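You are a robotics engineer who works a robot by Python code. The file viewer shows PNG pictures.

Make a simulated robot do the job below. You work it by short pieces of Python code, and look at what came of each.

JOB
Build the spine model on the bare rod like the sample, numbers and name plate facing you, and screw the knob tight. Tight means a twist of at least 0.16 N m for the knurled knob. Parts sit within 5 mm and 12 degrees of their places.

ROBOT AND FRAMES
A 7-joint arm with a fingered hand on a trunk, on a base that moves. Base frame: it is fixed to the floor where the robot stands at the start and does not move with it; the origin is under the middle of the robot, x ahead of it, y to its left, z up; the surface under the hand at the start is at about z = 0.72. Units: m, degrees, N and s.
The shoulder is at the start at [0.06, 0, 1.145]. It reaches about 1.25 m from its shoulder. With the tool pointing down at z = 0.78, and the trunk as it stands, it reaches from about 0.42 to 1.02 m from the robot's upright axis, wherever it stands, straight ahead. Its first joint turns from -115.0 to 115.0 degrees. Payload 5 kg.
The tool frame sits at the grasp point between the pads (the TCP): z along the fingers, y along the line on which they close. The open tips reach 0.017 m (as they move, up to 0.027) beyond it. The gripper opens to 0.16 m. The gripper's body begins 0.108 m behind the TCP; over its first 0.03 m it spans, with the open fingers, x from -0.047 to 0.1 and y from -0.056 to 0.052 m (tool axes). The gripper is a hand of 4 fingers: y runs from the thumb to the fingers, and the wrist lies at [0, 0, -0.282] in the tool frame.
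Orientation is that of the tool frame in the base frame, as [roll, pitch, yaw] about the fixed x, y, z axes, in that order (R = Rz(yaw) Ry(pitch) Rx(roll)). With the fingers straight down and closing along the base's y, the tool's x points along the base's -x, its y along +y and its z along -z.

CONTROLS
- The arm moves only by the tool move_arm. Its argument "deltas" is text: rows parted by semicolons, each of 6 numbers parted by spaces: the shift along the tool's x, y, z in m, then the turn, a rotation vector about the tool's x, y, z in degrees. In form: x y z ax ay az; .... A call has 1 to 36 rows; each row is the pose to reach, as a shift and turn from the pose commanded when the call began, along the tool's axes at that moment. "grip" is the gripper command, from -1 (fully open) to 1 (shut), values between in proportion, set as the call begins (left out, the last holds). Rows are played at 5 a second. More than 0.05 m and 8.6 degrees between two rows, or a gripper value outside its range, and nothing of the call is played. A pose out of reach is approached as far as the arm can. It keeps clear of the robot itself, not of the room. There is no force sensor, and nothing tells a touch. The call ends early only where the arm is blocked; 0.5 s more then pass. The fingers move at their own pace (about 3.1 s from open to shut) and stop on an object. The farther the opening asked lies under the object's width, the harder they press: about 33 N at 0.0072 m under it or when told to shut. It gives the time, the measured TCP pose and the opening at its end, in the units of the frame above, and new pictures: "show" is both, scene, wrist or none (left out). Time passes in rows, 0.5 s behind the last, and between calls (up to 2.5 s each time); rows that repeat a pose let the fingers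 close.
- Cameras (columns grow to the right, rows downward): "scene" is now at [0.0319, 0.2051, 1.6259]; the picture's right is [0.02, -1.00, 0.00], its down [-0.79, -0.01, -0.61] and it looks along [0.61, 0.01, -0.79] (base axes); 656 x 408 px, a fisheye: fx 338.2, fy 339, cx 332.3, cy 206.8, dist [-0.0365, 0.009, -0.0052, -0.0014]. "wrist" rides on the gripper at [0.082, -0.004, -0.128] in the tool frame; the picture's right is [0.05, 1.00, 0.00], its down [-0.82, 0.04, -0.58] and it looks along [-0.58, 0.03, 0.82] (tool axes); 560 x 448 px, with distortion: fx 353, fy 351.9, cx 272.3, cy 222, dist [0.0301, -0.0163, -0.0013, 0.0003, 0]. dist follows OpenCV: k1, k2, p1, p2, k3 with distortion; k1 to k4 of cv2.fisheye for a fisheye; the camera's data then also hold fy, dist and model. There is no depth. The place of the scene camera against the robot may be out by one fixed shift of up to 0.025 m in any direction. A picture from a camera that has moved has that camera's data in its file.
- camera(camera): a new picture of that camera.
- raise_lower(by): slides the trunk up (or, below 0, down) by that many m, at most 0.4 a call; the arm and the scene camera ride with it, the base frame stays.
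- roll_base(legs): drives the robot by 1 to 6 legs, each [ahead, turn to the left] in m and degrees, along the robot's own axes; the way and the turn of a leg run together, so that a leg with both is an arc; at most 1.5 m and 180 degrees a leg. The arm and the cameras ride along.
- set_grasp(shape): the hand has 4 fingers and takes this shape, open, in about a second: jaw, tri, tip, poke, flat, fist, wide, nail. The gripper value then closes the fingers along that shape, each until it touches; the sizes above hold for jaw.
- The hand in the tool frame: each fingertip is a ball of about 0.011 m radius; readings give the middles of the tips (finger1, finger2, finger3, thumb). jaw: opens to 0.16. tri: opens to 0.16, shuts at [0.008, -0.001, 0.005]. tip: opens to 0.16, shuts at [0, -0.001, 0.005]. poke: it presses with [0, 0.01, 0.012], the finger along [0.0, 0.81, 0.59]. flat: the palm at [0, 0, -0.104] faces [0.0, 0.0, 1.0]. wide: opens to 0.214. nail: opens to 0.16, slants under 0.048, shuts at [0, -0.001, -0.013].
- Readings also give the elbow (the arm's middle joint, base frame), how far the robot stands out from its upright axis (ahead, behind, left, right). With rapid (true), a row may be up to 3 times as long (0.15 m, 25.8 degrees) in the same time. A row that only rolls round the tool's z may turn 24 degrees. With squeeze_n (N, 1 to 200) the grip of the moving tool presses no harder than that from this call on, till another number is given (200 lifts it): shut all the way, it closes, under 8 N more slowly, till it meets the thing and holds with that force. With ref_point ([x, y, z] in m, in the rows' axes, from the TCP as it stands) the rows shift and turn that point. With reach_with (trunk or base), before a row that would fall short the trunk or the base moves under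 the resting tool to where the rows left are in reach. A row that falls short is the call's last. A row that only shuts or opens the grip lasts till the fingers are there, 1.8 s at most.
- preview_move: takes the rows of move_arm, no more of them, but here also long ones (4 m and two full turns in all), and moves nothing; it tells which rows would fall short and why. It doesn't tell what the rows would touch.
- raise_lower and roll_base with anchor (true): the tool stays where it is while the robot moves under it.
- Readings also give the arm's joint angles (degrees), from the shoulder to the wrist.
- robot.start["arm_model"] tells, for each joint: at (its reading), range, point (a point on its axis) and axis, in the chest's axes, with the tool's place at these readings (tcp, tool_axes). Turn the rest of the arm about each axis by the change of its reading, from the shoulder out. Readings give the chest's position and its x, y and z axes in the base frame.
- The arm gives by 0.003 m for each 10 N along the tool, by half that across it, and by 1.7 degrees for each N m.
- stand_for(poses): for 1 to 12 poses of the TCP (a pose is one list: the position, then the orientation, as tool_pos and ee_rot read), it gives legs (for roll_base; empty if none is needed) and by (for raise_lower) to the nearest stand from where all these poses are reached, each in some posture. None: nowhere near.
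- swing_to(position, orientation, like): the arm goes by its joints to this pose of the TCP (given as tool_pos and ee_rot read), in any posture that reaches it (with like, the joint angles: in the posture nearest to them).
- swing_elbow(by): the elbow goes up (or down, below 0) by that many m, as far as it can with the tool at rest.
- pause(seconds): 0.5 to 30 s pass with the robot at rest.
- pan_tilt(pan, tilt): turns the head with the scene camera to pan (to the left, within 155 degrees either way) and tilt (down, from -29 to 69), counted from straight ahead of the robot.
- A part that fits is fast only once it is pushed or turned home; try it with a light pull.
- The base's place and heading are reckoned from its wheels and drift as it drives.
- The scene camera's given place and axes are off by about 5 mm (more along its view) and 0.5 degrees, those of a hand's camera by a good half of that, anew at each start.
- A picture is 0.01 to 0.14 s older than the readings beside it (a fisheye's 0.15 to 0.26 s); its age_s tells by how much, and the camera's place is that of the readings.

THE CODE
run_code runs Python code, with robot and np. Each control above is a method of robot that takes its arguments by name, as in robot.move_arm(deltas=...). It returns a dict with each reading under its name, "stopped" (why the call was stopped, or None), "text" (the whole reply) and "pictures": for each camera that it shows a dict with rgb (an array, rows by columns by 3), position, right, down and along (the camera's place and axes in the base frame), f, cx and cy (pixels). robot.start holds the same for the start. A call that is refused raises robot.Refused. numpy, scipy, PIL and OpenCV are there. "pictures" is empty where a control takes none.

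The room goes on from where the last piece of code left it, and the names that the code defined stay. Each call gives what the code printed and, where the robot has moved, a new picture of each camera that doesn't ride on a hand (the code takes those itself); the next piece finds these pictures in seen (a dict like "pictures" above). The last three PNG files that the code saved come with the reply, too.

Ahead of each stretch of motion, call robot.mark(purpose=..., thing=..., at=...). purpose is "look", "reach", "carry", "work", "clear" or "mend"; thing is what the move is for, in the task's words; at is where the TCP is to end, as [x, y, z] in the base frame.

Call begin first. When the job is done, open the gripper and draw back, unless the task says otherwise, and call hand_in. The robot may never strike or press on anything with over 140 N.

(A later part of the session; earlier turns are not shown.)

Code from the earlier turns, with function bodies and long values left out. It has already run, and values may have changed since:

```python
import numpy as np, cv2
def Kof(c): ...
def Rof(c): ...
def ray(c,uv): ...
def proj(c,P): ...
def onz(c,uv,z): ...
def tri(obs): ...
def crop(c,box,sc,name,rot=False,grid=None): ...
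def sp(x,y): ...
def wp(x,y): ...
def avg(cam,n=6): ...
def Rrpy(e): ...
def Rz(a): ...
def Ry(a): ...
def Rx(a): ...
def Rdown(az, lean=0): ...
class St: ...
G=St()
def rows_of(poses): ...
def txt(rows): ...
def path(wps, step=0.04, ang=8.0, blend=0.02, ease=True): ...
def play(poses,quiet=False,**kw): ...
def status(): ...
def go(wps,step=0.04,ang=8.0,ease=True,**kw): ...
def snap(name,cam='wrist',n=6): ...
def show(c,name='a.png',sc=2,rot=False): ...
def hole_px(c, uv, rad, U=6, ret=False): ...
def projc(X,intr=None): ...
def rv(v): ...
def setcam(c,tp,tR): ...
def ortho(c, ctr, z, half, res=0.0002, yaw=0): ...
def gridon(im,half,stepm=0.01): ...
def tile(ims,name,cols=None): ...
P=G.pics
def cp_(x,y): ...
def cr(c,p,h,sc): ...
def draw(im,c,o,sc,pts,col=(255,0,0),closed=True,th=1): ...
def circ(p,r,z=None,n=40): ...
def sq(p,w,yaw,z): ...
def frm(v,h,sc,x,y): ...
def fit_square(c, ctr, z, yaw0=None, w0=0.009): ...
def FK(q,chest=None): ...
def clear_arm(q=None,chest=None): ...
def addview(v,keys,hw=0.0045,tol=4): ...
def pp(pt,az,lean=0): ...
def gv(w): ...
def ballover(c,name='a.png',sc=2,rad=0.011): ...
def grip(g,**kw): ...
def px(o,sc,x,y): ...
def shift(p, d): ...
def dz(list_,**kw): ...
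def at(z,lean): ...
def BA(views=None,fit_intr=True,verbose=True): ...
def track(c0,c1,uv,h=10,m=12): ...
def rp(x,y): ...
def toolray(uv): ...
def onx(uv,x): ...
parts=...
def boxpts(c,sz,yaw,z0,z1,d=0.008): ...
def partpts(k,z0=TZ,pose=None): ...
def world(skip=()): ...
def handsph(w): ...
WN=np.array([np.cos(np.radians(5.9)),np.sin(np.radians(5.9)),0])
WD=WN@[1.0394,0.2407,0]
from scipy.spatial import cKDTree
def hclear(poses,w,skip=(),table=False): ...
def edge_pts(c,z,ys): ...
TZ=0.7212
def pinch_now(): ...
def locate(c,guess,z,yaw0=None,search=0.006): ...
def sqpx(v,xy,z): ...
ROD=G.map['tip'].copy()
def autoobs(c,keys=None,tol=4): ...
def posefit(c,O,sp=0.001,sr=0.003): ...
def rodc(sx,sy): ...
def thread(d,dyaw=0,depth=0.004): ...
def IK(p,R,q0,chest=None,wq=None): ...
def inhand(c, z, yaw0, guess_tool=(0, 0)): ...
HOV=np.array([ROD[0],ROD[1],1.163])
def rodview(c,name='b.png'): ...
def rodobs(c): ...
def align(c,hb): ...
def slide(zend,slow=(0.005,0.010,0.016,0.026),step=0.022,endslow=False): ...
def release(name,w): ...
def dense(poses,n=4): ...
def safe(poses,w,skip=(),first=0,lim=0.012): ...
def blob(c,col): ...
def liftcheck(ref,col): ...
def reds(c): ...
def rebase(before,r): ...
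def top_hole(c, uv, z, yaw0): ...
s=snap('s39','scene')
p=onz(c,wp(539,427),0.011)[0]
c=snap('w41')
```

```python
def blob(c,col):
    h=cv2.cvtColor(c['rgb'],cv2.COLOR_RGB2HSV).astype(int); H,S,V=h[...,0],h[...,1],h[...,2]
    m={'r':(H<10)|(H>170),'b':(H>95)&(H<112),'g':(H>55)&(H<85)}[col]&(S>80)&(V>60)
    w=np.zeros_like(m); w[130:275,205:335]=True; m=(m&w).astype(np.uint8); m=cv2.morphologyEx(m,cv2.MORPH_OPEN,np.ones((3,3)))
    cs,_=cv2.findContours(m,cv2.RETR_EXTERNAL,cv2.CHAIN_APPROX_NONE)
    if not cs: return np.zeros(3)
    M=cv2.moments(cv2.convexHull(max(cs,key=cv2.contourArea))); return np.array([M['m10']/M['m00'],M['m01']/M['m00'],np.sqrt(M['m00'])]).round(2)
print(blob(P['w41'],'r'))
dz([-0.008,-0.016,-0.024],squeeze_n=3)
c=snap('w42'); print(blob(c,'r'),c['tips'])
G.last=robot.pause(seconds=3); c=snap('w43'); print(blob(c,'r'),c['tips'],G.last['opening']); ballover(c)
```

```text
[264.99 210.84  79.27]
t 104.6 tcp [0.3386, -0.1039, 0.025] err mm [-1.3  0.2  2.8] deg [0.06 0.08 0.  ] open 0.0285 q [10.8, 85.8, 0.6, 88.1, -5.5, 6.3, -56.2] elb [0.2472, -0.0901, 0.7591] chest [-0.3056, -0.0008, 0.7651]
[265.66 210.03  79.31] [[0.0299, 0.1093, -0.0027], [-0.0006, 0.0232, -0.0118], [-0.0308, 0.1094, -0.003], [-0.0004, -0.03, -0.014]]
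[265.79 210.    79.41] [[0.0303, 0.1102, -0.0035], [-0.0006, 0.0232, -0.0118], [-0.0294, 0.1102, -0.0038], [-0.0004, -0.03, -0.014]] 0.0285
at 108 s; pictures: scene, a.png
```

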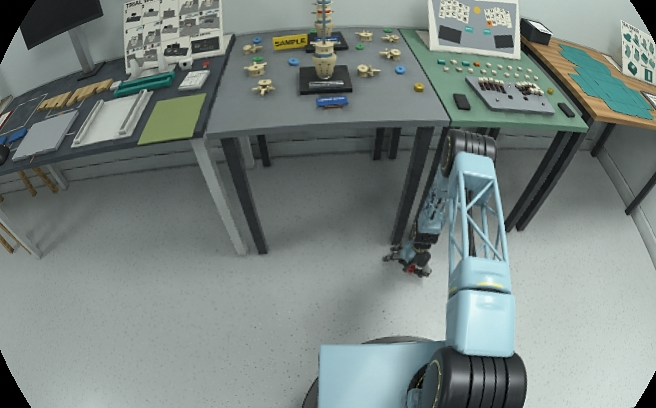

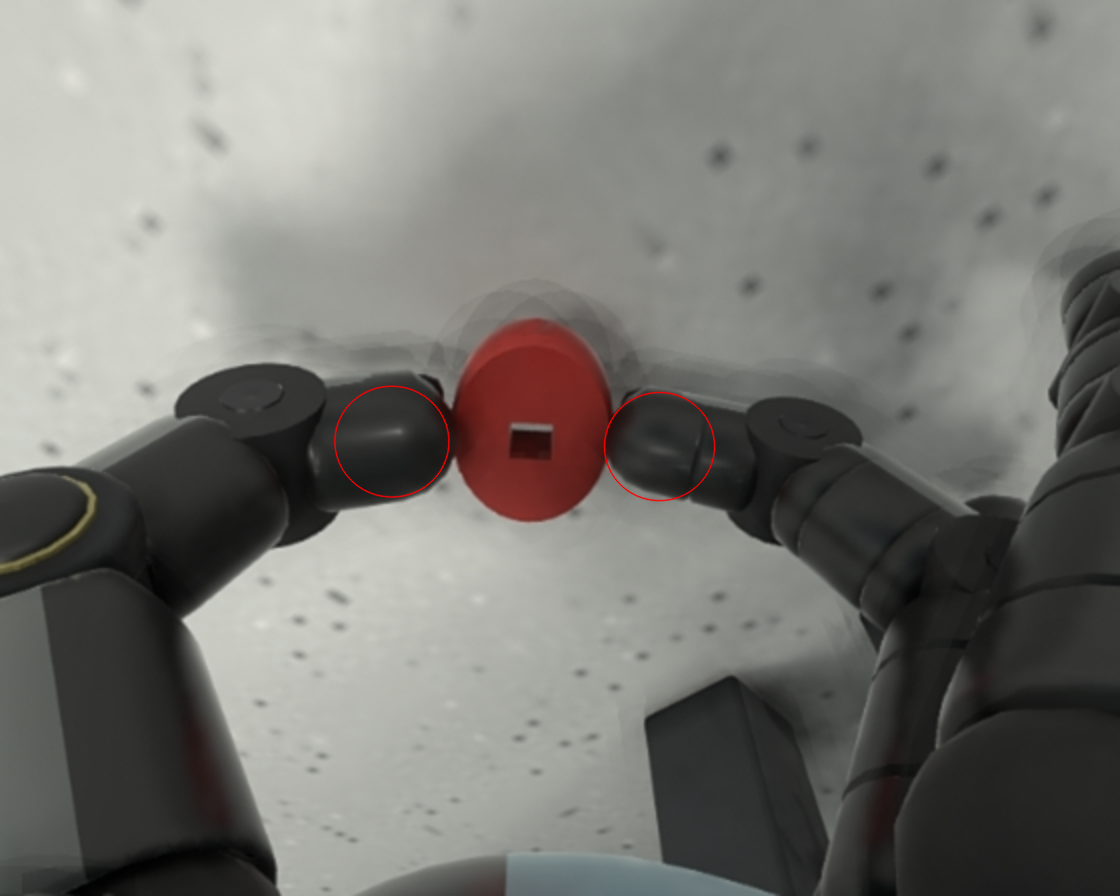

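```python
c=P['w35']; G.left.add('red'); G.left.discard('red')
O=autoobs(c,['L1','gM','L3','gF']); O.append(('tip',ROD,np.array(wp(543,287)),0.5)); posefit(c,O)
uh=hole_px(c,wp(1101,82),3.2); G.map['gH']=onz(c,uh,0.7295)[0]; print('gH',G.map['gH'])
c8=P['w20']; setcam(c8,c8['cp'],c8['cR']); print(onz(c8,wp(536,560),0.7295))
c3=P['w30']; posefit(c3,autoobs(c3)); G.map['bF']=onz(c3,hole_px(c3,rp(314,298),2.3),0.7323)[0]; print('bF',G.map['bF'])
print('wall',onz(c3,[rp(260,240),rp(520,250),rp(900,262)],TZ), onz(c,[wp(956,468),wp(1030,335)],TZ))
tile([gridon(ortho(c,G.map['gH'],0.7295,0.1,0.0003),0.1,0.02),gridon(ortho(P['w18'],G.map['gH'],0.7295,0.1,0.0003),0.1,0.02)],'a.png')
print('spin tips',tri([(c,wp(1073,96)),(P['w2'],wp(932,0))]))
```

```text
pose err mm [ 0.48 -1.39  1.01] deg [0.   0.05 0.16] {'L1': 0.2, 'gM': 0.1, 'L3': 0.2, 'gF': 0.0, 'tip': 0.2}
Traceback (most recent call last):
  File "code73", line 4, in <module>
    uh=hole_px(c,wp(1101,82),3.2); G.map['gH']=onz(c,uh,0.7295)[0]; print('gH',G.map['gH'])
                                               ~~~^^^^^^^^^^^^^
  File "code2", line 17, in onz
    d=ray(c,uv); t=(z-c['position'][2])/d[:,2]
  File "code2", line 6, in ray
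    uv=np.array(uv,float).reshape(-1,1,2)
ValueError: cannot reshape array of size 1 into shape (1,2)
at 108 s; pictures: none, as the robot has not moved
```

```python
G.map['gH']=onz(c,wp(1101,82),0.7295)[0]; print('gH',G.map['gH'])
c8=P['w20']; setcam(c8,c8['cp'],c8['cR']); print(onz(c8,wp(536,560),0.7295))
c3=P['w30']; posefit(c3,autoobs(c3)); G.map['bF']=onz(c3,hole_px(c3,rp(314,298),2.3),0.7323)[0]; print('bF',G.map['bF'])
print('wall',onz(c3,[rp(260,240),rp(520,250),rp(900,262)],TZ), onz(c,[wp(956,468),wp(1030,335)],TZ))
tile([gridon(ortho(c,G.map['gH'],0.7295,0.1,0.0003),0.1,0.02),gridon(ortho(P['w18'],G.map['gH'],0.7295,0.1,0.0003),0.1,0.02)],'a.png')
print('spin tips',tri([(c,wp(1073,96)),(P['w2'],wp(932,0))]))
```

```text
gH [0.9872 0.304  0.7295]
[[0.9873 0.3024 0.7295]]
pose err mm [-1.81 -0.57  0.64] deg [-0.18  0.01  0.07] {'L4': 0.2, 'bR': 0.1, 'L1': 0.1, 'T12': 0.2, 'L3': 0.1, 'L2': 0.2, 'bM': 0.0}
bF [0.9192 0.5146 0.7323]
wall [[0.9953 0.5974 0.7212]
 [1.0209 0.3623 0.7212]
 [1.0586 0.0259 0.7212]] [[ 1.066  -0.0382  0.7212]
 [ 1.0558  0.1104  0.7212]]
spin tips (array([0.8951, 0.2955, 0.8424]), [0.0031, 0.0031])
at 108 s; pictures: a.png
```

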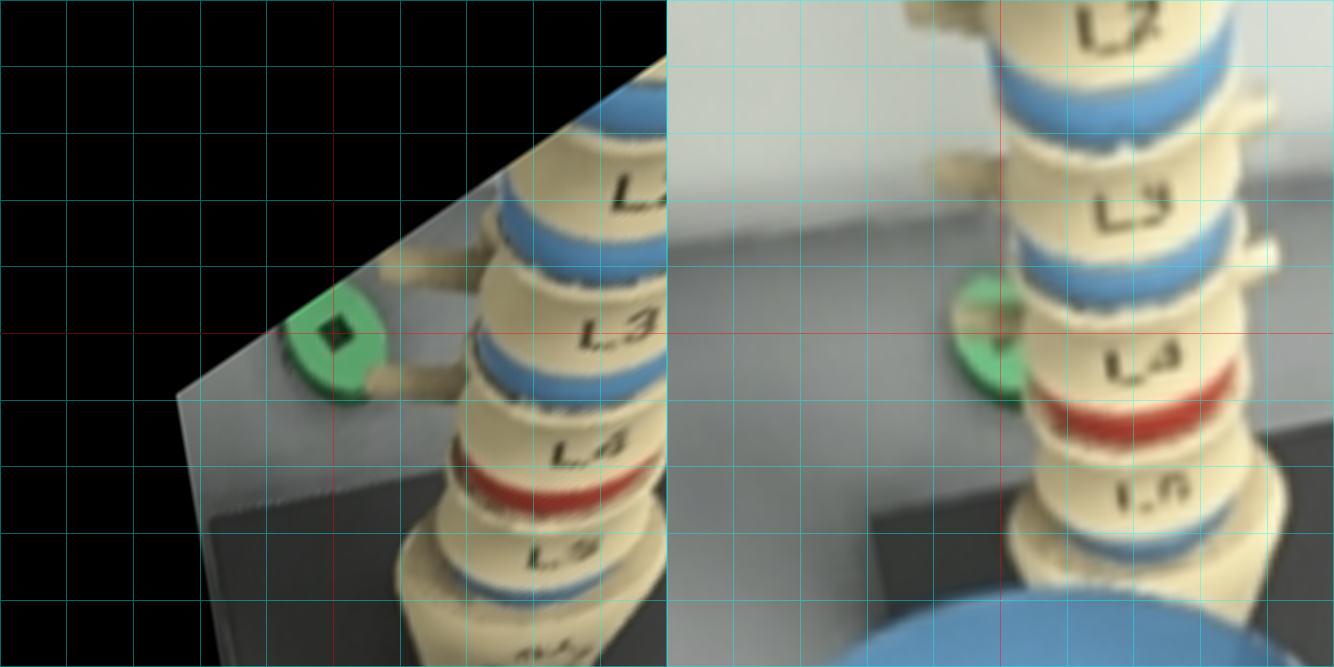

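```python
f=lambda x,y:((x+.5)/2.5-.5,(y+.5)/2.5-.5)
q=onz(P['s37'],[f(800,385),f(720,393),f(900,379),f(300,432)],0); print(q,q@WN-WD)
q=onz(P['s37'],[f(800,68),f(650,77),f(950,69)],TZ); print(q,q@WN-WD)
q,e=tri([(P['s34'],f(279,274)),(P['s35'],f(197,70))]); print(q,e,q@WN-WD)
crop(P['s37'],(220,115,420,185),7,'a.png'); crop(P['s35'],(190,50,450,90),6,'b.png')
crop(P['w23'],(230,255,450,330),7,'c.png',True)
```

```text
[[1.0309 0.303  0.    ]
 [1.0045 0.4722 0.    ]
 [1.0556 0.089  0.    ]
 [0.9068 1.518  0.    ]] [-0.0021 -0.0109  0.0005 -0.0006]
[[1.0311 0.2865 0.7212]
 [1.0162 0.5298 0.7212]
 [1.0457 0.0438 0.7212]] [-0.0035  0.0066 -0.014 ]
[0.9674 1.0921 1.009 ] [0.0004, 0.0004] 0.015865625408901796
at 108 s; pictures: a.png, b.png, c.png
```

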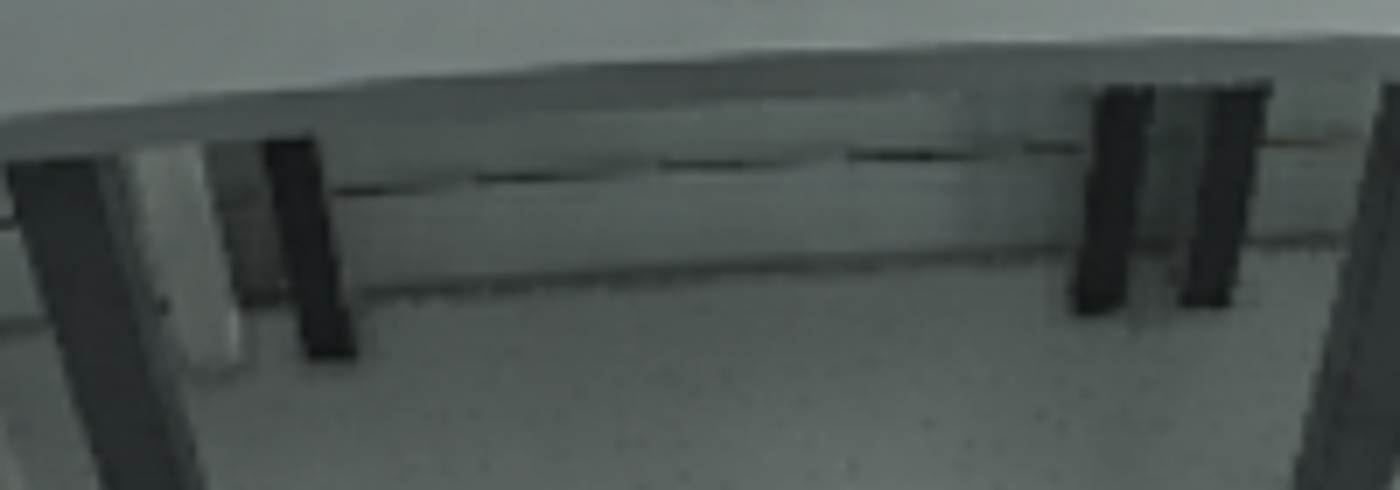

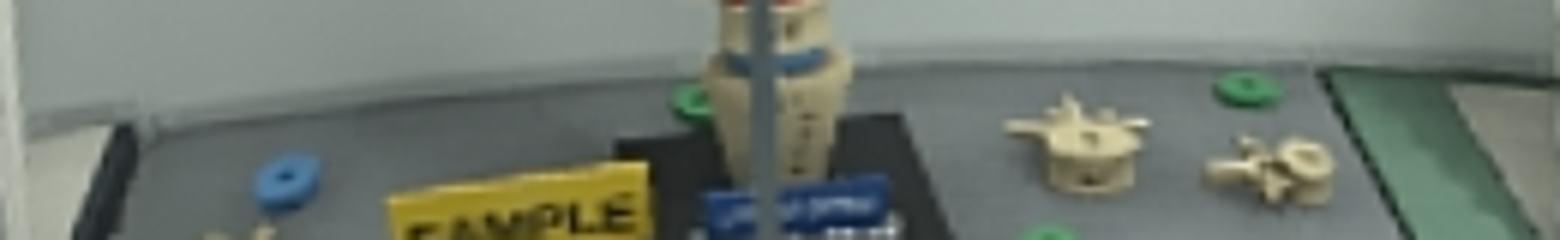

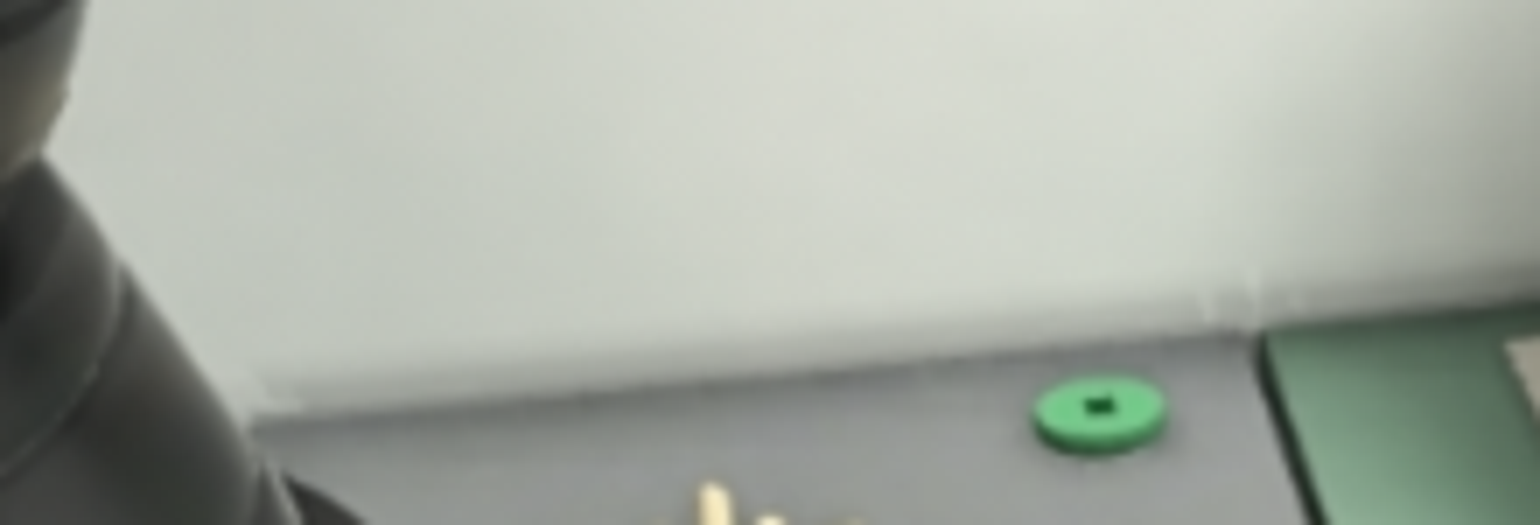

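```python
print(P['w32']['tips'],P['w33']['tips'])
TZ=0.7212; parts['gH']=(0.987,0.3035,30,0.0185,0.014,0.0083); parts['bF']=(0.9192,0.5146,0,0.0225,0.0165,0.011)
def handsph(w,closed=False):
    S=[]
    def seg(a,b,r0,r1,n=5):
        for t in np.linspace(0,1,n): S.append(np.r_[np.array(a)*(1-t)+np.array(b)*t,r0+(r1-r0)*t])
    f=w/2+0.011; k=0.048+0.25*w
    seg((0,f,0.006),(0,f+0.013,-0.016),0.011,0.012,3); seg((0,f+0.013,-0.016),(0,k,-0.053),0.012,0.013); seg((0,k,-0.053),(0,0.035,-0.1),0.013,0.015)
    seg((0,-f-0.002,0.004),(0,-f-0.012,-0.018),0.0125,0.014,3); seg((0,-f-0.012,-0.018),(0,-k-0.008,-0.053),0.014,0.015); seg((0,-k-0.008,-0.053),(0,-0.035,-0.1),0.015,0.016)
    for sy in ([0.124] if not closed else [0.124,0.11,0.097]):
        sz=np.interp(sy,[0.09,0.097,0.105,0.113,0.125],[0.006,0.004,-0.0015,-0.0055,-0.015])
        for x in(-0.03,0.03): seg((x,sy,sz),(x,sy*0.5+0.022,-0.055),0.011,0.013,6); seg((x,sy*0.5+0.022,-0.055),(x,0.035,-0.1),0.013,0.014)
    for x in(-0.02,0.02):
        for y in(-0.028,0.028): S.append([x,y,-0.135,0.032])
    seg((0.05,0,-0.135),(0.085,0,-0.13),0.012,0.019,4); S.append([-0.05,0,-0.132,0.017])
    seg((0,0,-0.18),(0,0,-0.282),0.04,0.057,6)
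    return np.array(S)
def search(k,left,w=0.042,top=8):
    old=G.left; G.left=set(left); W=world((k,)); G.left=old; tree=cKDTree(np.vstack(list(W.values()))); S=handsph(w); out=[]
    x,y,a,A,B,h=parts[k]
    for az in range(0,360,5):
        for lean in range(-30,31,5):
            p,R=pp([x,y,TZ+0.013],az,lean); C=p+S[:,:3]@R.T
            d=min((tree.query(C)[0]-S[:,3]).min(),(WD+0.005-C@WN-S[:,3]).min())
            out.append((round(d,3),az,lean,round((az-a)%180),(p-0.282*R[:,2]).round(2).tolist()))
    return sorted(out,reverse=True)[:top]
for k,left in(('gH',[]),('gF',['T10']),('gF',[])):
    print(k); [print('  ',o) for o in search(k,left)]
```

```text
[[0.0293, 0.1219, -0.0117], [-0.0005, 0.0344, 0.0058], [-0.0296, 0.1217, -0.0117], [-0.0001, -0.0372, 0.004]] [[0.0305, 0.1115, -0.0039], [0.0005, 0.0251, 0.0057], [-0.0298, 0.1115, -0.0045], [-0.0008, -0.026, 0.0039]]
gH
   (np.float64(-0.007), 325, -25, 115, [0.89, 0.37, 0.99])
   (np.float64(-0.007), 315, -25, 105, [0.9, 0.39, 0.99])
   (np.float64(-0.008), 330, -15, 120, [0.92, 0.34, 1.01])
   (np.float64(-0.008), 320, -20, 110, [0.91, 0.37, 1.0])
   (np.float64(-0.008), 320, -25, 110, [0.89, 0.38, 0.99])
   (np.float64(-0.008), 315, -15, 105, [0.93, 0.36, 1.01])
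   (np.float64(-0.008), 310, -30, 100, [0.89, 0.41, 0.98])
   (np.float64(-0.009), 330, -30, 120, [0.86, 0.38, 0.98])
gF
   (np.float64(0.031), 195, 30, 95, [0.88, -0.03, 0.98])
   (np.float64(0.031), 195, 25, 95, [0.9, -0.03, 0.99])
   (np.float64(0.031), 195, 20, 95, [0.93, -0.02, 1.0])
   (np.float64(0.03), 190, 30, 90, [0.88, -0.02, 0.98])
   (np.float64(0.028), 200, 30, 100, [0.89, -0.04, 0.98])
   (np.float64(0.028), 200, 25, 100, [0.91, -0.04, 0.99])
   (np.float64(0.028), 200, 20, 100, [0.93, -0.03, 1.0])
   (np.float64(0.027), 190, 25, 90, [0.9, -0.01, 0.99])
gF
   (np.float64(0.031), 195, 30, 95, [0.88, -0.03, 0.98])
   (np.float64(0.031), 195, 25, 95, [0.9, -0.03, 0.99])
   (np.float64(0.031), 195, 20, 95, [0.93, -0.02, 1.0])
   (np.float64(0.03), 190, 30, 90, [0.88, -0.02, 0.98])
   (np.float64(0.028), 200, 30, 100, [0.89, -0.04, 0.98])
   (np.float64(0.028), 200, 25, 100, [0.91, -0.04, 0.99])
   (np.float64(0.028), 200, 20, 100, [0.93, -0.03, 1.0])
   (np.float64(0.027), 190, 25, 90, [0.9, -0.01, 0.99])
at 108 s; pictures: none, as the robot has not moved
```

```python
robot.mark(purpose='mend',thing='red disc',at=[0.598,0.243,1.15])
poses=path([([0.335,-0.102,0.25],Rdown(141)),([0.265,-0.07,0.52],Rdown(125)),([0.21,0.125,0.785],Rdown(96.6))],step=0.04)
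print(robot.preview_move(deltas=txt(rows_of(poses)))['text'].split('\n')[0],len(poses))
play(poses); c=snap('tmp',n=3); print(blob(c,'r'))
assert G.last['opening']>0.026
before=G.last; r=robot.raise_lower(by=0.38); rebase(before,r); status(); c=snap('tmp',n=3); print(blob(c,'r'))
```

```text
every row is in reach 23
t 112.7 tcp [0.2103, 0.1255, 0.788] err mm [0.3 0.5 3. ] deg [ 0.01 -0.1   0.2 ] open 0.0285 q [-18.9, 0.9, -3.7, 119.2, -0.1, 59.8, 8.7] elb [-0.1943, 0.015, 1.2644] chest [-0.3056, -0.0007, 0.7652]
[265.79 210.79  79.44]
t 117.7 tcp [0.2098, 0.1263, 1.1681] err mm [-0.7  1.4  1.4] deg [-0.1  -0.01  0.39] open 0.0285 q [-20.8, 1.0, -5.6, 119.3, 0.1, 59.6, 8.5] elb [-0.1944, 0.0142, 1.6432] chest [-0.3051, -0.0009, 1.1469]
[265.88 210.75  79.79]
at 118 s; pictures: scene
```

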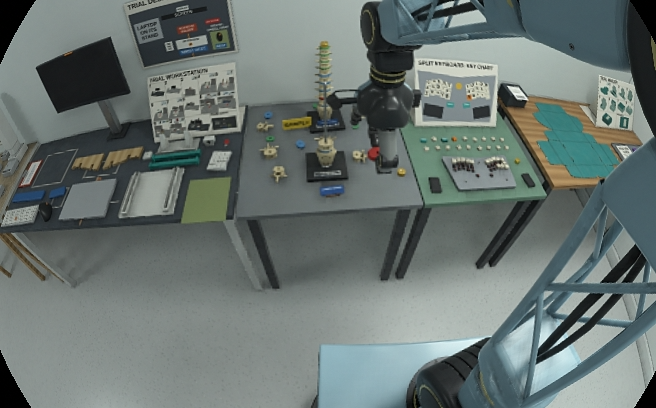

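```python
before=G.last; r=robot.roll_base(legs=[[0.203,33],[0.203,-33]]); print(r['text']); rebase(before,r); status()
c=snap('w44'); ballover(c); print(blob(c,'r'))
```

```text
time: 121.6
tool_pos: [0.5914, 0.238, 1.1686]
ee_rot: [180.0, 0.0, 96.6]
opening: 0.0285
shape: nail
fingertips: [[0.0303, 0.1102, -0.0035], [-0.0006, 0.0232, -0.0118], [-0.0294, 0.1102, -0.0038], [0.0002, -0.0288, -0.014]]
joint angles: [-20.7, 1.0, -5.6, 119.2, 0.1, 59.7, 8.5]
elbow: [0.1861, 0.1283, 1.6447]
trunk travel left (down, up): [-0.502, 0.488]
robot x, y, heading: [0.0768, 0.1128, -0.2]
stands out: [0.644, 0.31, 0.35, 0.35]
chest position: [0.0755, 0.1145, 1.1468]
chest axes: [[1.0, -0.0003, 0.0002], [0.0003, 1.0, -0.0001], [-0.0002, 0.0001, 1.0]]
head pan, tilt: [1.1, 52.6]
t 121.6 tcp [0.5914, 0.238, 1.1686] err mm [-0.3  0.3  2. ] deg [ 0.   -0.    0.28] open 0.0285 q [-20.7, 1.0, -5.6, 119.2, 0.1, 59.7, 8.5] elb [0.1861, 0.1283, 1.6447] chest [0.0755, 0.1145, 1.1468]
[266.06 210.74  79.87]
at 122 s; pictures: scene, a.png
```

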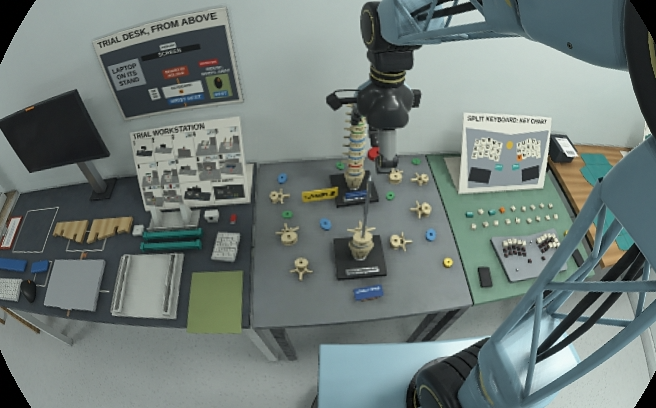

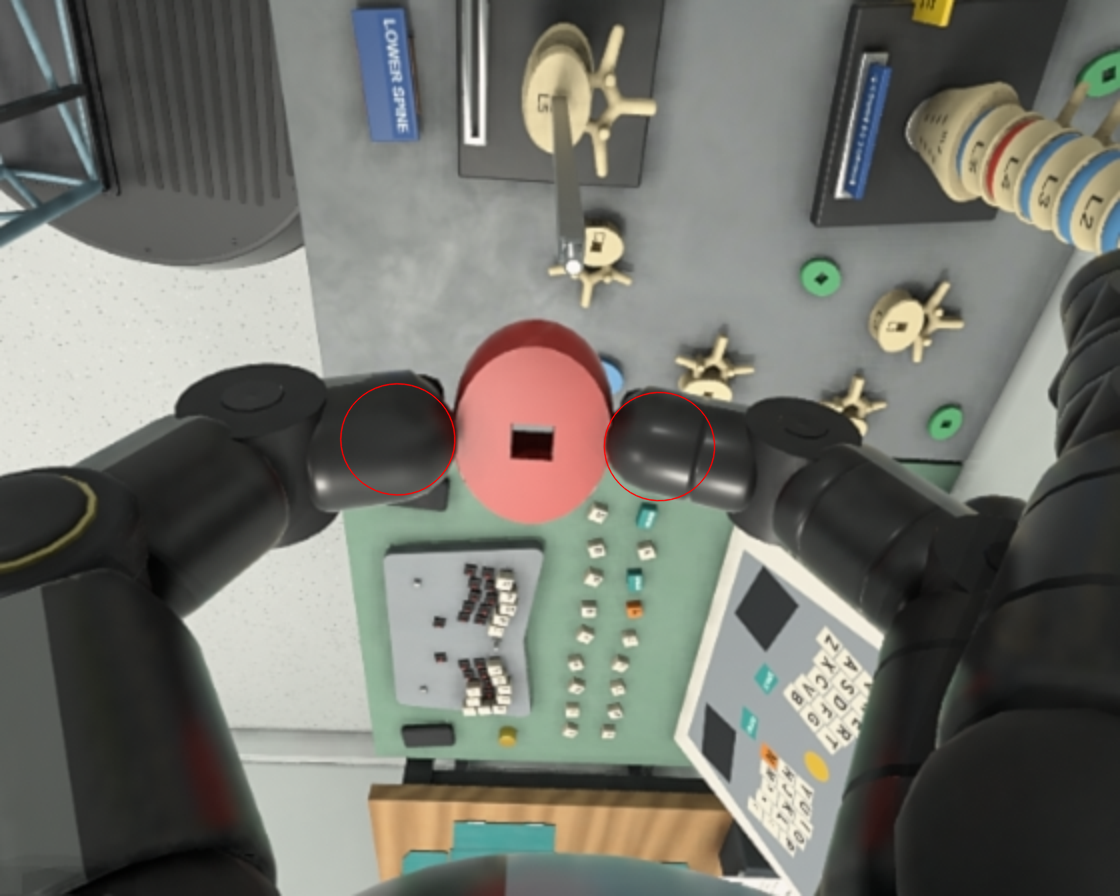

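```python
c=P['w44']; O=[]
for k,xy in {'gM':(821,278),'L3':(899,327),'gF':(945,423),'L1':(598,246)}.items(): O.append((k,G.map[k],hole_px(c,wp(*xy),2.4),0.3))
O.append(('gH',G.map['gH'],np.array(wp(1110,75)),0.8))
g=c['rgb'].astype(float).min(2)[126:141,279:294]; wgt=np.clip(g-215,0,None); yy,xx=np.mgrid[126:141,279:294]; ut=np.array([(wgt*xx).sum(),(wgt*yy).sum()])/wgt.sum(); print(ut,wp(573,266))
O.append(('tip',ROD,ut,0.3))
c35=P['w35']
for n,a,b,z in(('cNR',(448,184),(458,177),0.742),('cFR',(631,194),(640,186),0.742),('pl',(407,148),(418,141),0.737),('pl',(360,147),(371,141),0.735)):
    u0=np.array(wp(*a)); ui=np.floor(u0); d,sc_=track(c35,c,ui,5); O.append((n,onz(c35,ui,z)[0],ui+d,0.5))
posefit(c,O,sp=np.array([0.01,0.01,0.0015]),sr=np.array([0.003,0.003,0.02]))
im,o=cr(c,ROD-[0,0,0.008],25,16); draw(im,c,o,16,circ(ROD,0.00175)); draw(im,c,o,16,sq(ROD,0.008,6.4,ROD[2]-0.0137),(0,0,255))
def fromtool(c,p): return c['ep']+c['eR']@np.array(p)
def onzt(uv,z): d=toolray(uv); return (G.tm+d*((z-G.tm[2])/d[:,2])[:,None])
ht=onzt([wp(532,442)],-0.0105)[0]; print('hole top in tool',ht)
im2=ortho(c,fromtool(c,ht),fromtool(c,ht)[2],0.03,0.000075,yaw=96.4)
tile([im,gridon(im2,0.03,0.005)],'a.png')
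```

```text
[286.2626 132.8008] (286.25, 132.75)
pose err mm [-1.26 -1.42  1.91] deg [ 0.03 -0.1   0.36] {'gM': 0.1, 'L3': 0.2, 'gF': 0.1, 'L1': 0.2, 'gH': 1.1, 'tip': 0.0, 'cNR': 0.1, 'cFR': 0.1, 'pl': 0.4}
hole top in tool [-0.0017 -0.0024 -0.0105]
at 122 s; pictures: a.png
```

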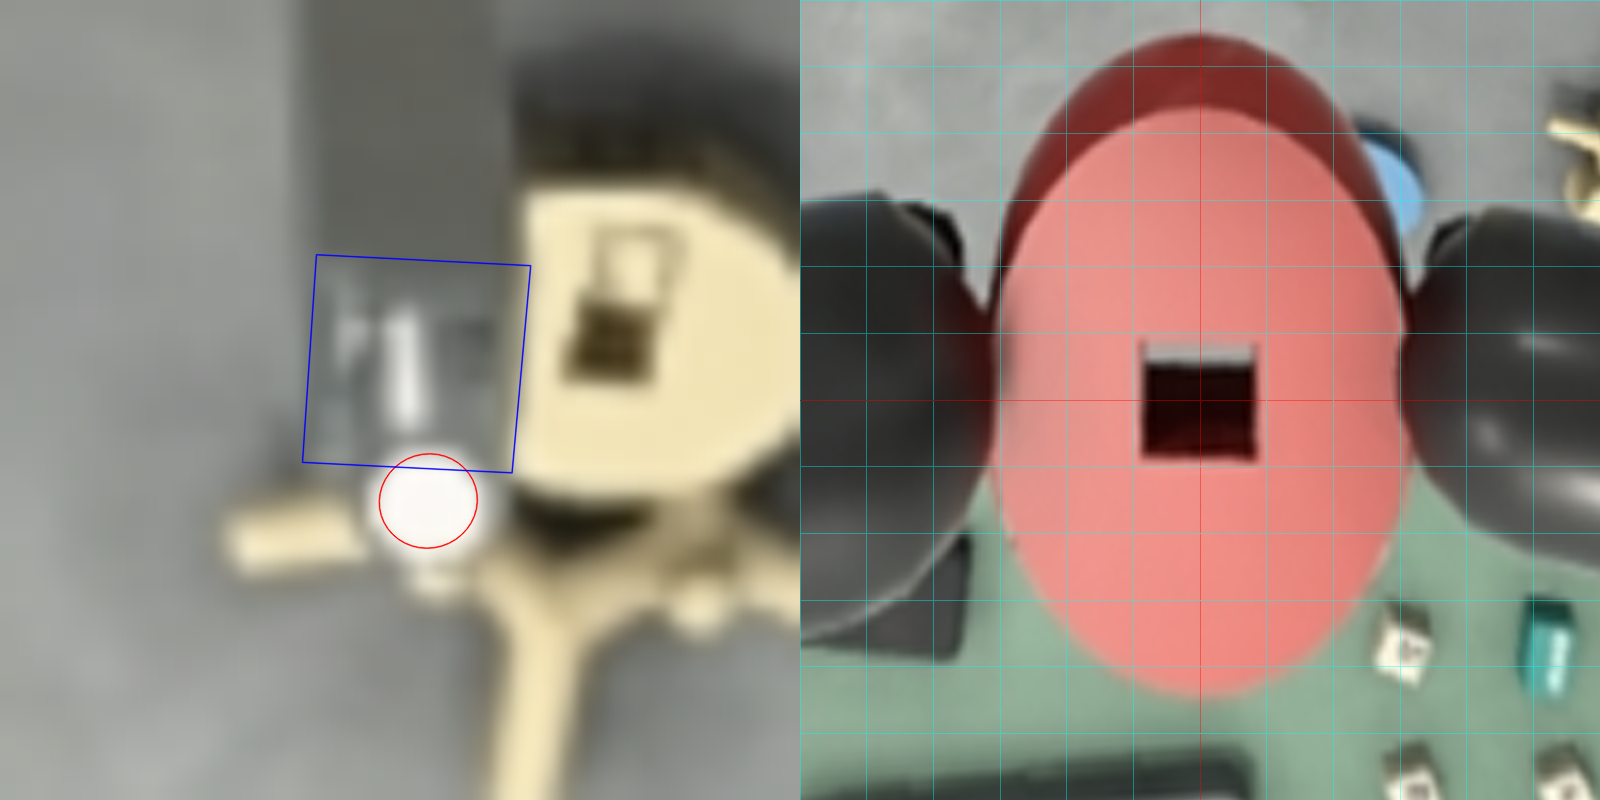

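```python
G.p=G.p+[-0.00126,-0.00142,0.0012]; G.R=Rz(0.36)@G.R
robot.mark(purpose='carry',thing='red disc',at=[0.598,0.243,1.0])
d=ROD-fromtool(c,[-0.0015,-0.0024,0.0003]); print(d)
L=-d[2]+0.004
play([(G.p+[d[0]*f,d[1]*f,-z],G.R) for f,z in((0.5,0.008),(1,0.025),(1,0.045),(1,L-0.012),(1,L-0.005),(1,L))])
c=snap('w45'); print(blob(c,'r')); crop(c,(200,130,340,290),6,'a.png')
```

```text
[ 0.0096  0.009  -0.0658]
t 123.3 tcp [0.6013, 0.2465, 1.0998] err mm [1.3 1.2 1.8] deg [ 0.   -0.   -0.08] open 0.0285 q [-20.7, 6.5, -5.1, 122.6, 0.7, 50.9, 8.6] elb [0.2308, 0.1428, 1.6396] chest [0.0755, 0.1145, 1.1468]
[265.94 210.83  80.49]
at 123 s; pictures: scene, a.png
```

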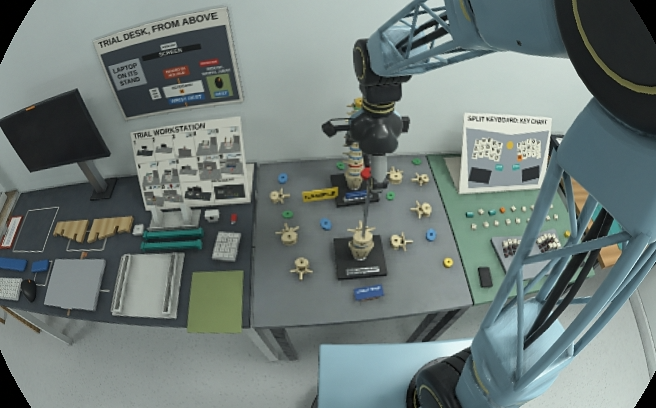

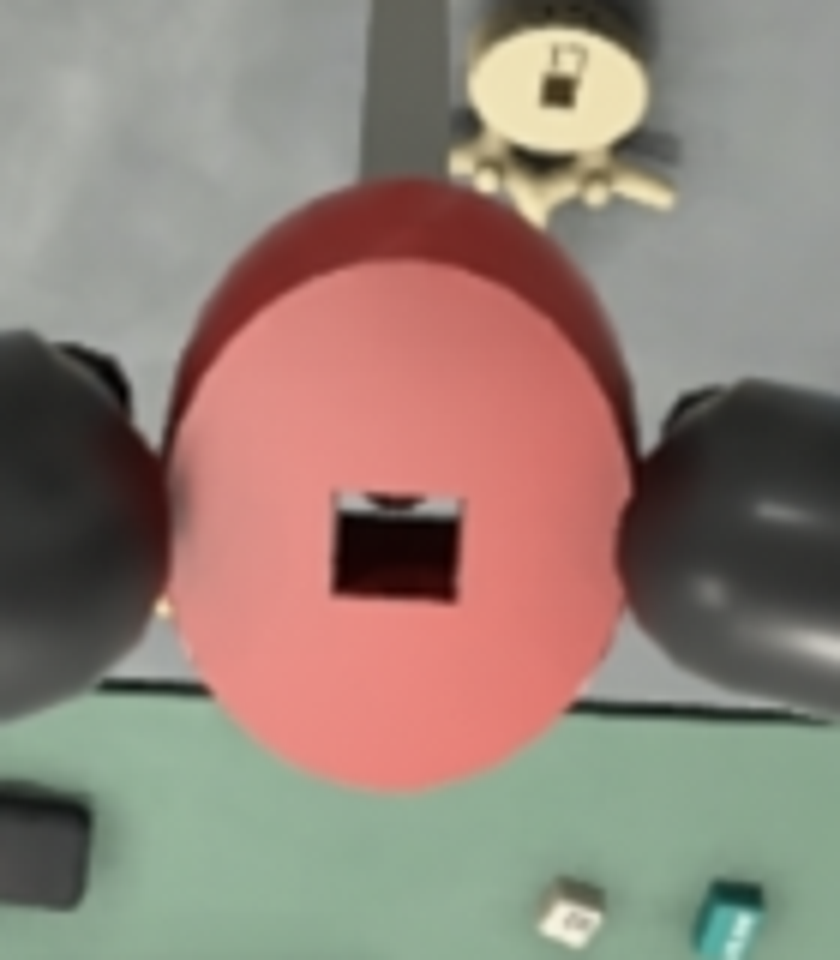

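```python
G.p=G.p.copy()
slide(1.008)
c=snap('w46'); print(blob(c,'r')); ballover(c)
```

```text
t 125.3 tcp [0.601, 0.2455, 1.0068] err mm [ 1.   0.2 -1.2] deg [ 0.   -0.   -0.08] open 0.0285 q [-20.0, 13.8, -4.6, 127.3, 1.7, 38.9, 7.6] elb [0.2888, 0.1647, 1.6184] chest [0.0756, 0.1146, 1.1468]
[265.89 210.02  79.74]
at 125 s; pictures: scene, a.png
```

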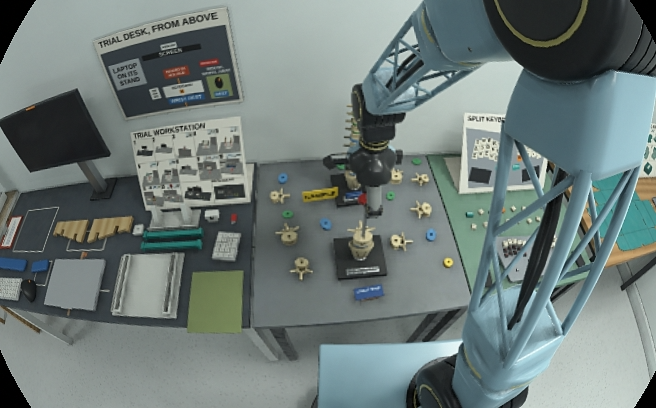

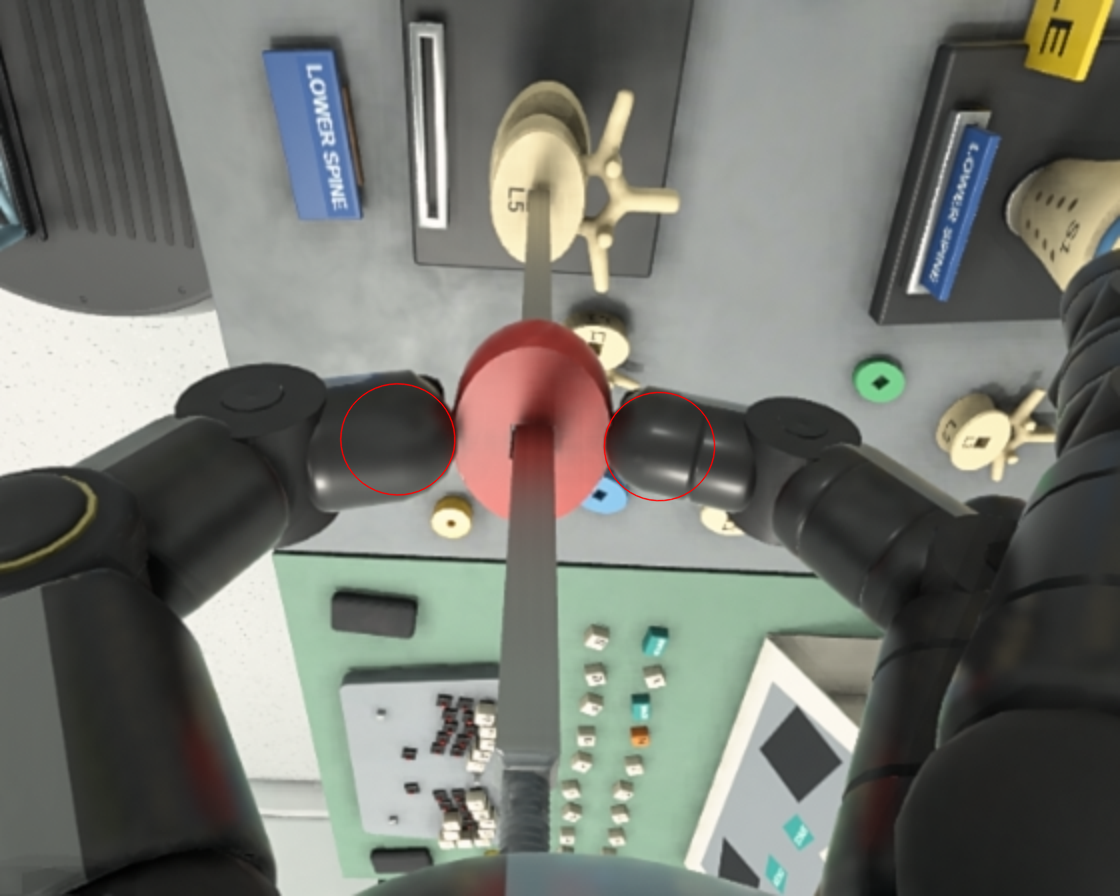

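```python
robot.mark(purpose='clear',thing='red disc',at=[0.6,0.245,1.008])
G.last=robot.set_grasp(shape='tip'); G.stack=0.8625
c=snap('w47'); show(c,'b.png',2)
t=G.map['L4']
poses=path([(G.p+[-0.008,0.08,0.02],Rdown(98)),([0.64,0.43,0.95],Rdown(160)),([t[0],t[1],0.84],Rdown(198.4)),([t[0],t[1],0.79],Rdown(198.4))])
safe(poses,0.12,('L4',),1)
robot.mark(purpose='reach',thing='vertebra L4',at=[0.659,0.464,0.742])
play(poses,grip=gv(0.07)); print(clear_arm())
c=snap('w48'); ballover(c); print(locate(c,t,t[2],198.4),t)
```

```text
clear [(0.02, 'rod'), (0.055, 'bM'), (0.072, 'base')] rows 18
t 131.0 tcp [0.6615, 0.4632, 0.7894] err mm [ 1.8 -0.2 -0.6] deg [-0.03 -0.22 -0.  ] open 0.0703 q [-21.9, 46.7, 14.9, 107.8, -23.4, 28.5, -55.3] elb [0.4963, 0.2699, 1.4582] chest [0.0755, 0.1145, 1.1467]
{'rod': 0.125, 'sample': 0.212}
(array([0.6583, 0.4644, 0.7472]), np.float64(198.21847653416708), np.float64(8.594344612174305)) [0.6597 0.4634 0.7472]
at 131 s; pictures: scene, b.png, a.png
```

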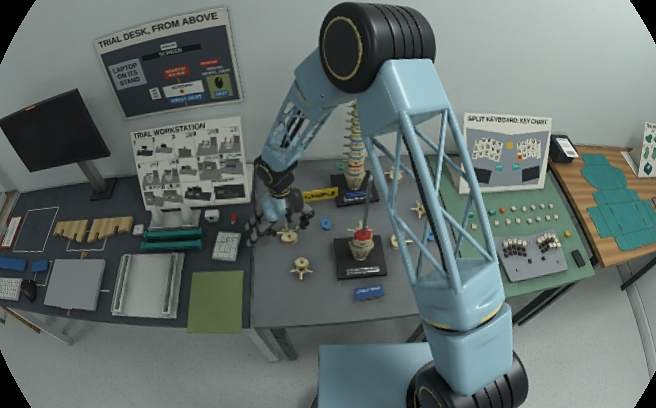

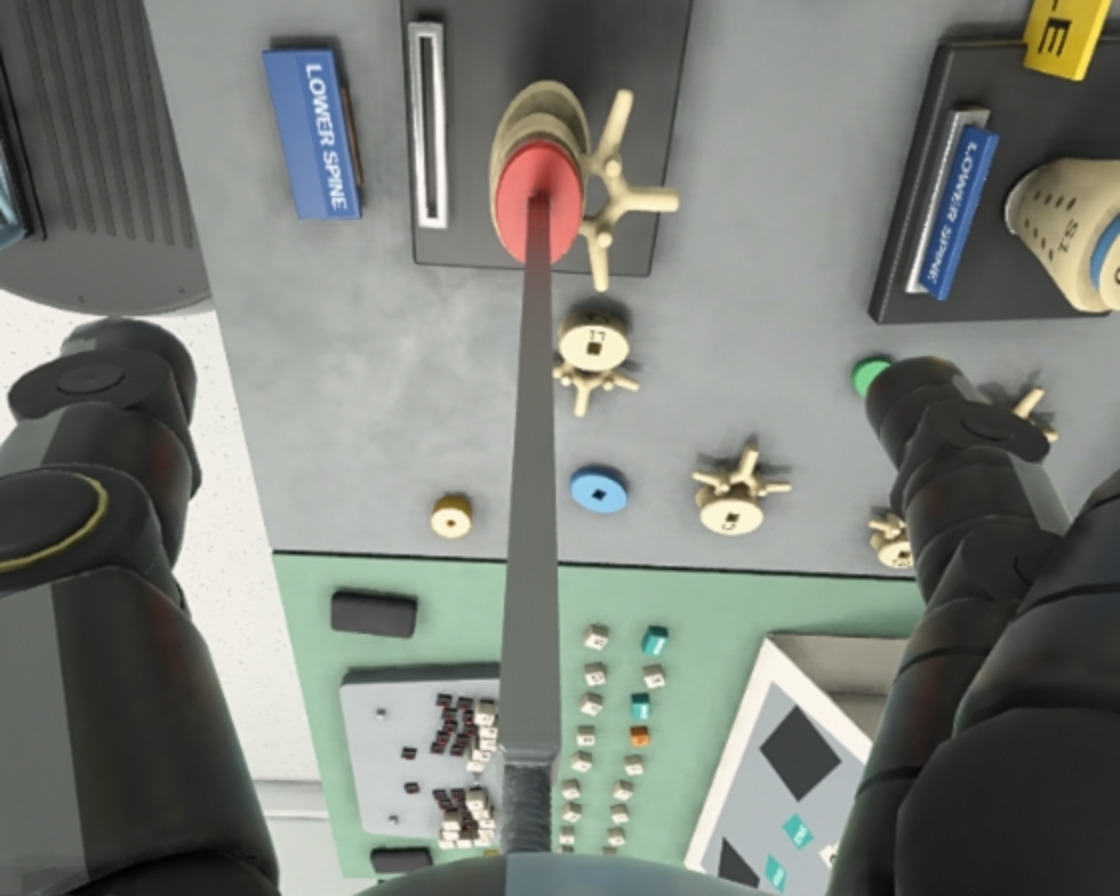

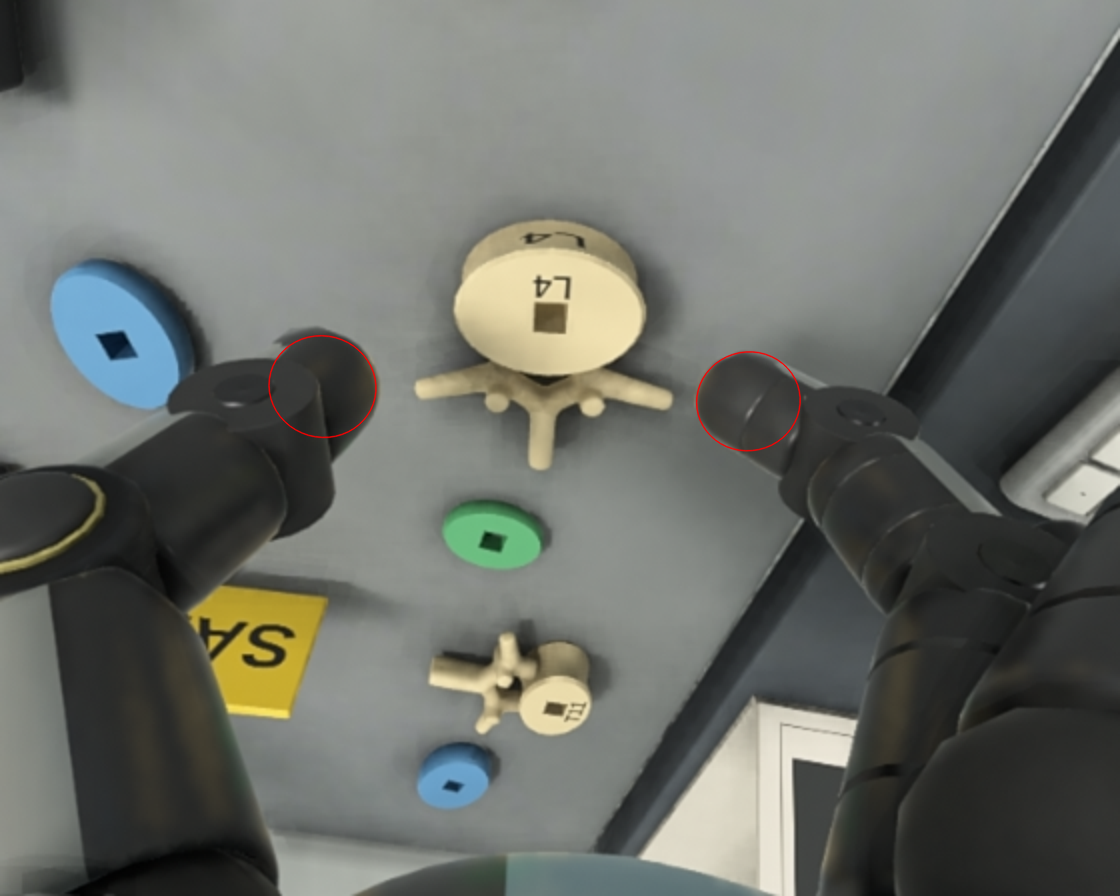

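```python
def grab_vert(k,c,az0,hz=0.0155,sq=10,lean=0):
    t=G.map[k]; p,y,w=locate(c,t,t[2],az0); q=0.6*p+0.4*t
    assert np.linalg.norm(p-t)<0.005 and 8<w<9.3,(p,t,w)
    go([pp([q[0],q[1],TZ+hz],y,lean)],step=0.022,quiet=True)
    c=snap(k+'_pre'); h,dy,w=inhand(c,t[2],y); print('before',h,round(dy,1),round(w,2))
    if abs(h[0]+ (t[2]-TZ-hz)*np.sin(np.radians(lean)))>0.0025 or abs(h[1])>0.004: ballover(c); raise RuntimeError('off centre')
    grip(1,squeeze_n=sq); status()
    c=snap(k+'_held'); ballover(c); h,dy,w=inhand(c,t[2],y); print('held',h,round(dy,1),round(w,2)); G.h,G.dy=h,dy; G.zerr=G.last['tool_pos'][2]-G.p[2]
    return c
c=grab_vert('L4',c,198.4)
```

```text
before [ 0.0011 -0.0006 -0.0055] -0.3 8.49
t 134.2 open 0.0472 [0.0001, 0.0327, 0.0063] [-0.0003, -0.0352, 0.0045] None
t 134.2 tcp [0.6611, 0.4653, 0.7426] err mm [2.2 1.3 0.9] deg [-0.1  -0.03 -0.12] open 0.0472 q [-23.7, 51.2, 12.8, 106.7, -24.6, 24.7, -53.6] elb [0.5141, 0.2879, 1.4257] chest [0.0755, 0.1147, 1.1467]
held [-0.0004 -0.0012 -0.0055] 0.8 8.59
at 134 s; pictures: scene, a.png
```

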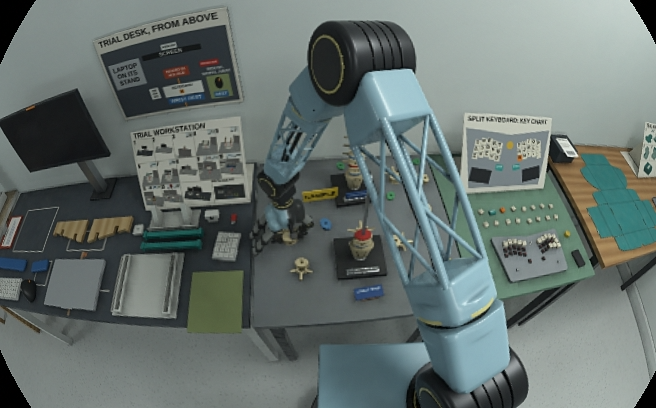

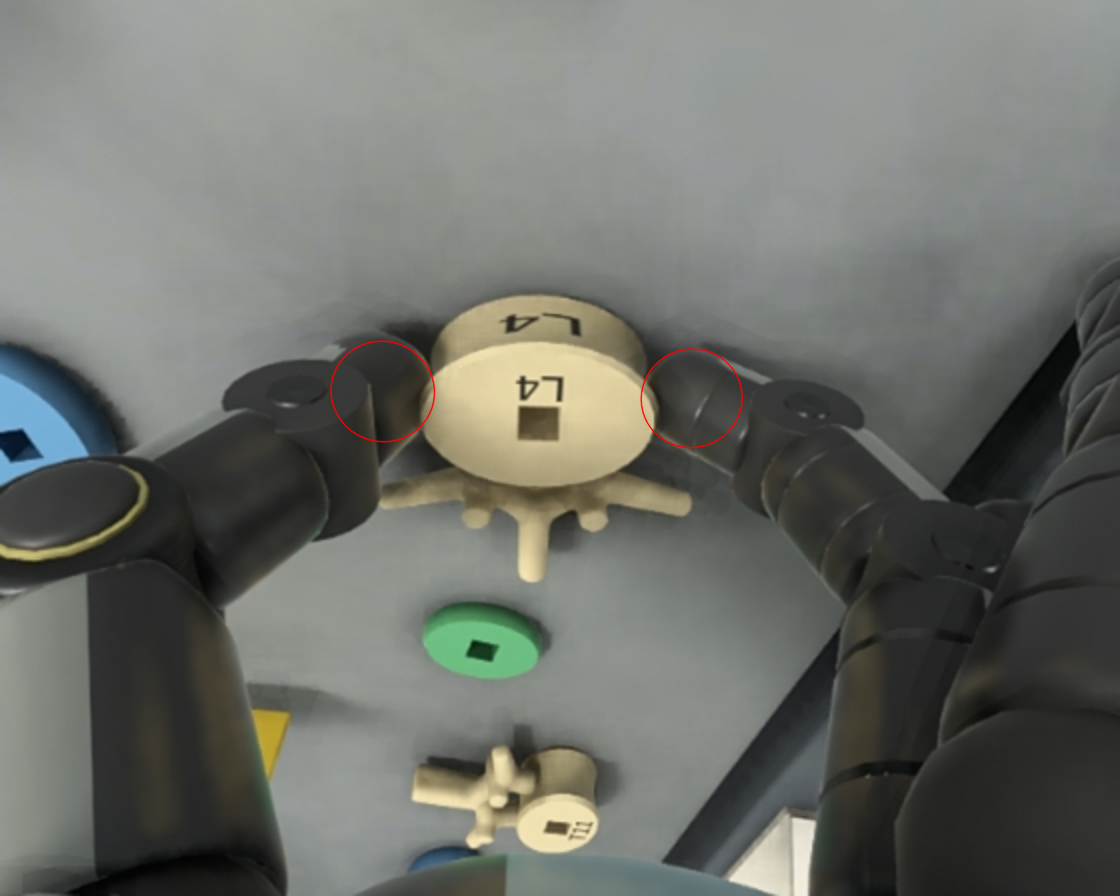

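```python
def at_hover_vert(k):
    c=snap(k+'_hov'); ballover(c); rodview(c); ref=P[k+'_held']
    print('in-hand drift',[track(ref,c,uv,h) for uv,h in(((270,205),16),((272,162),10))],G.last['opening']); return c
G.left.discard('L4'); robot.mark(purpose='carry',thing='vertebra L4',at=[0.598,0.243,1.008])
print([track(P['L4_pre'],c,uv,h) for uv,h in(((270,208),12),((272,160),10),((266,283),9),((338,250),8),((200,246),8))])
poses=path([(G.p+[0,0,0.05],G.R),([0.64,0.40,1.10],Rdown(192)),([0.615,0.31,1.17],Rdown(188)),(HOV,Rdown(185.8))]); safe(poses,0.05,(),1)
play(poses); c=at_hover_vert('L4')
d=align(c,[0.0,-0.0015,0.0207])
```

```text
[(array([-1.78,  3.03]), 0.988), (array([-2.8 ,  2.91]), 0.93), (array([-0.01,  1.12]), 0.997), (array([-0.34,  0.91]), 0.974), (array([10.04,  1.85]), 0.882)]
clear [(0.048, 'rod'), (0.066, 'bM'), (0.074, 'T12')] rows 16
t 138.5 tcp [0.5986, 0.2473, 1.1621] err mm [ 0.8  3.7 -0.9] deg [-0.22  0.18  0.1 ] open 0.0471 q [3.5, 2.8, 20.3, 118.2, -1.3, 59.4, -78.4] elb [0.2014, 0.1259, 1.643] chest [0.0755, 0.1146, 1.1467]
pred corners [[315. 241.]
 [530. 249.]]
in-hand drift [(array([-0.39,  0.64]), 0.963), (array([-0.43,  0.86]), 0.903)] 0.0471
rod match 0.98 off px [-4.78 -0.88]
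pose err mm [0.32 3.26 0.09] deg [-0.29  0.23  0.12] {'rod': 0.1, 'bR': 0.0, 'L1': 0.2, 'T12': 0.1, 'L2': 0.2, 'gL': 0.2, 'bM': 0.1, 'sknob': 0.2}
to tip [-0.0004 -0.0017 -0.04  ]
at 139 s; pictures: scene, a.png, b.png
```

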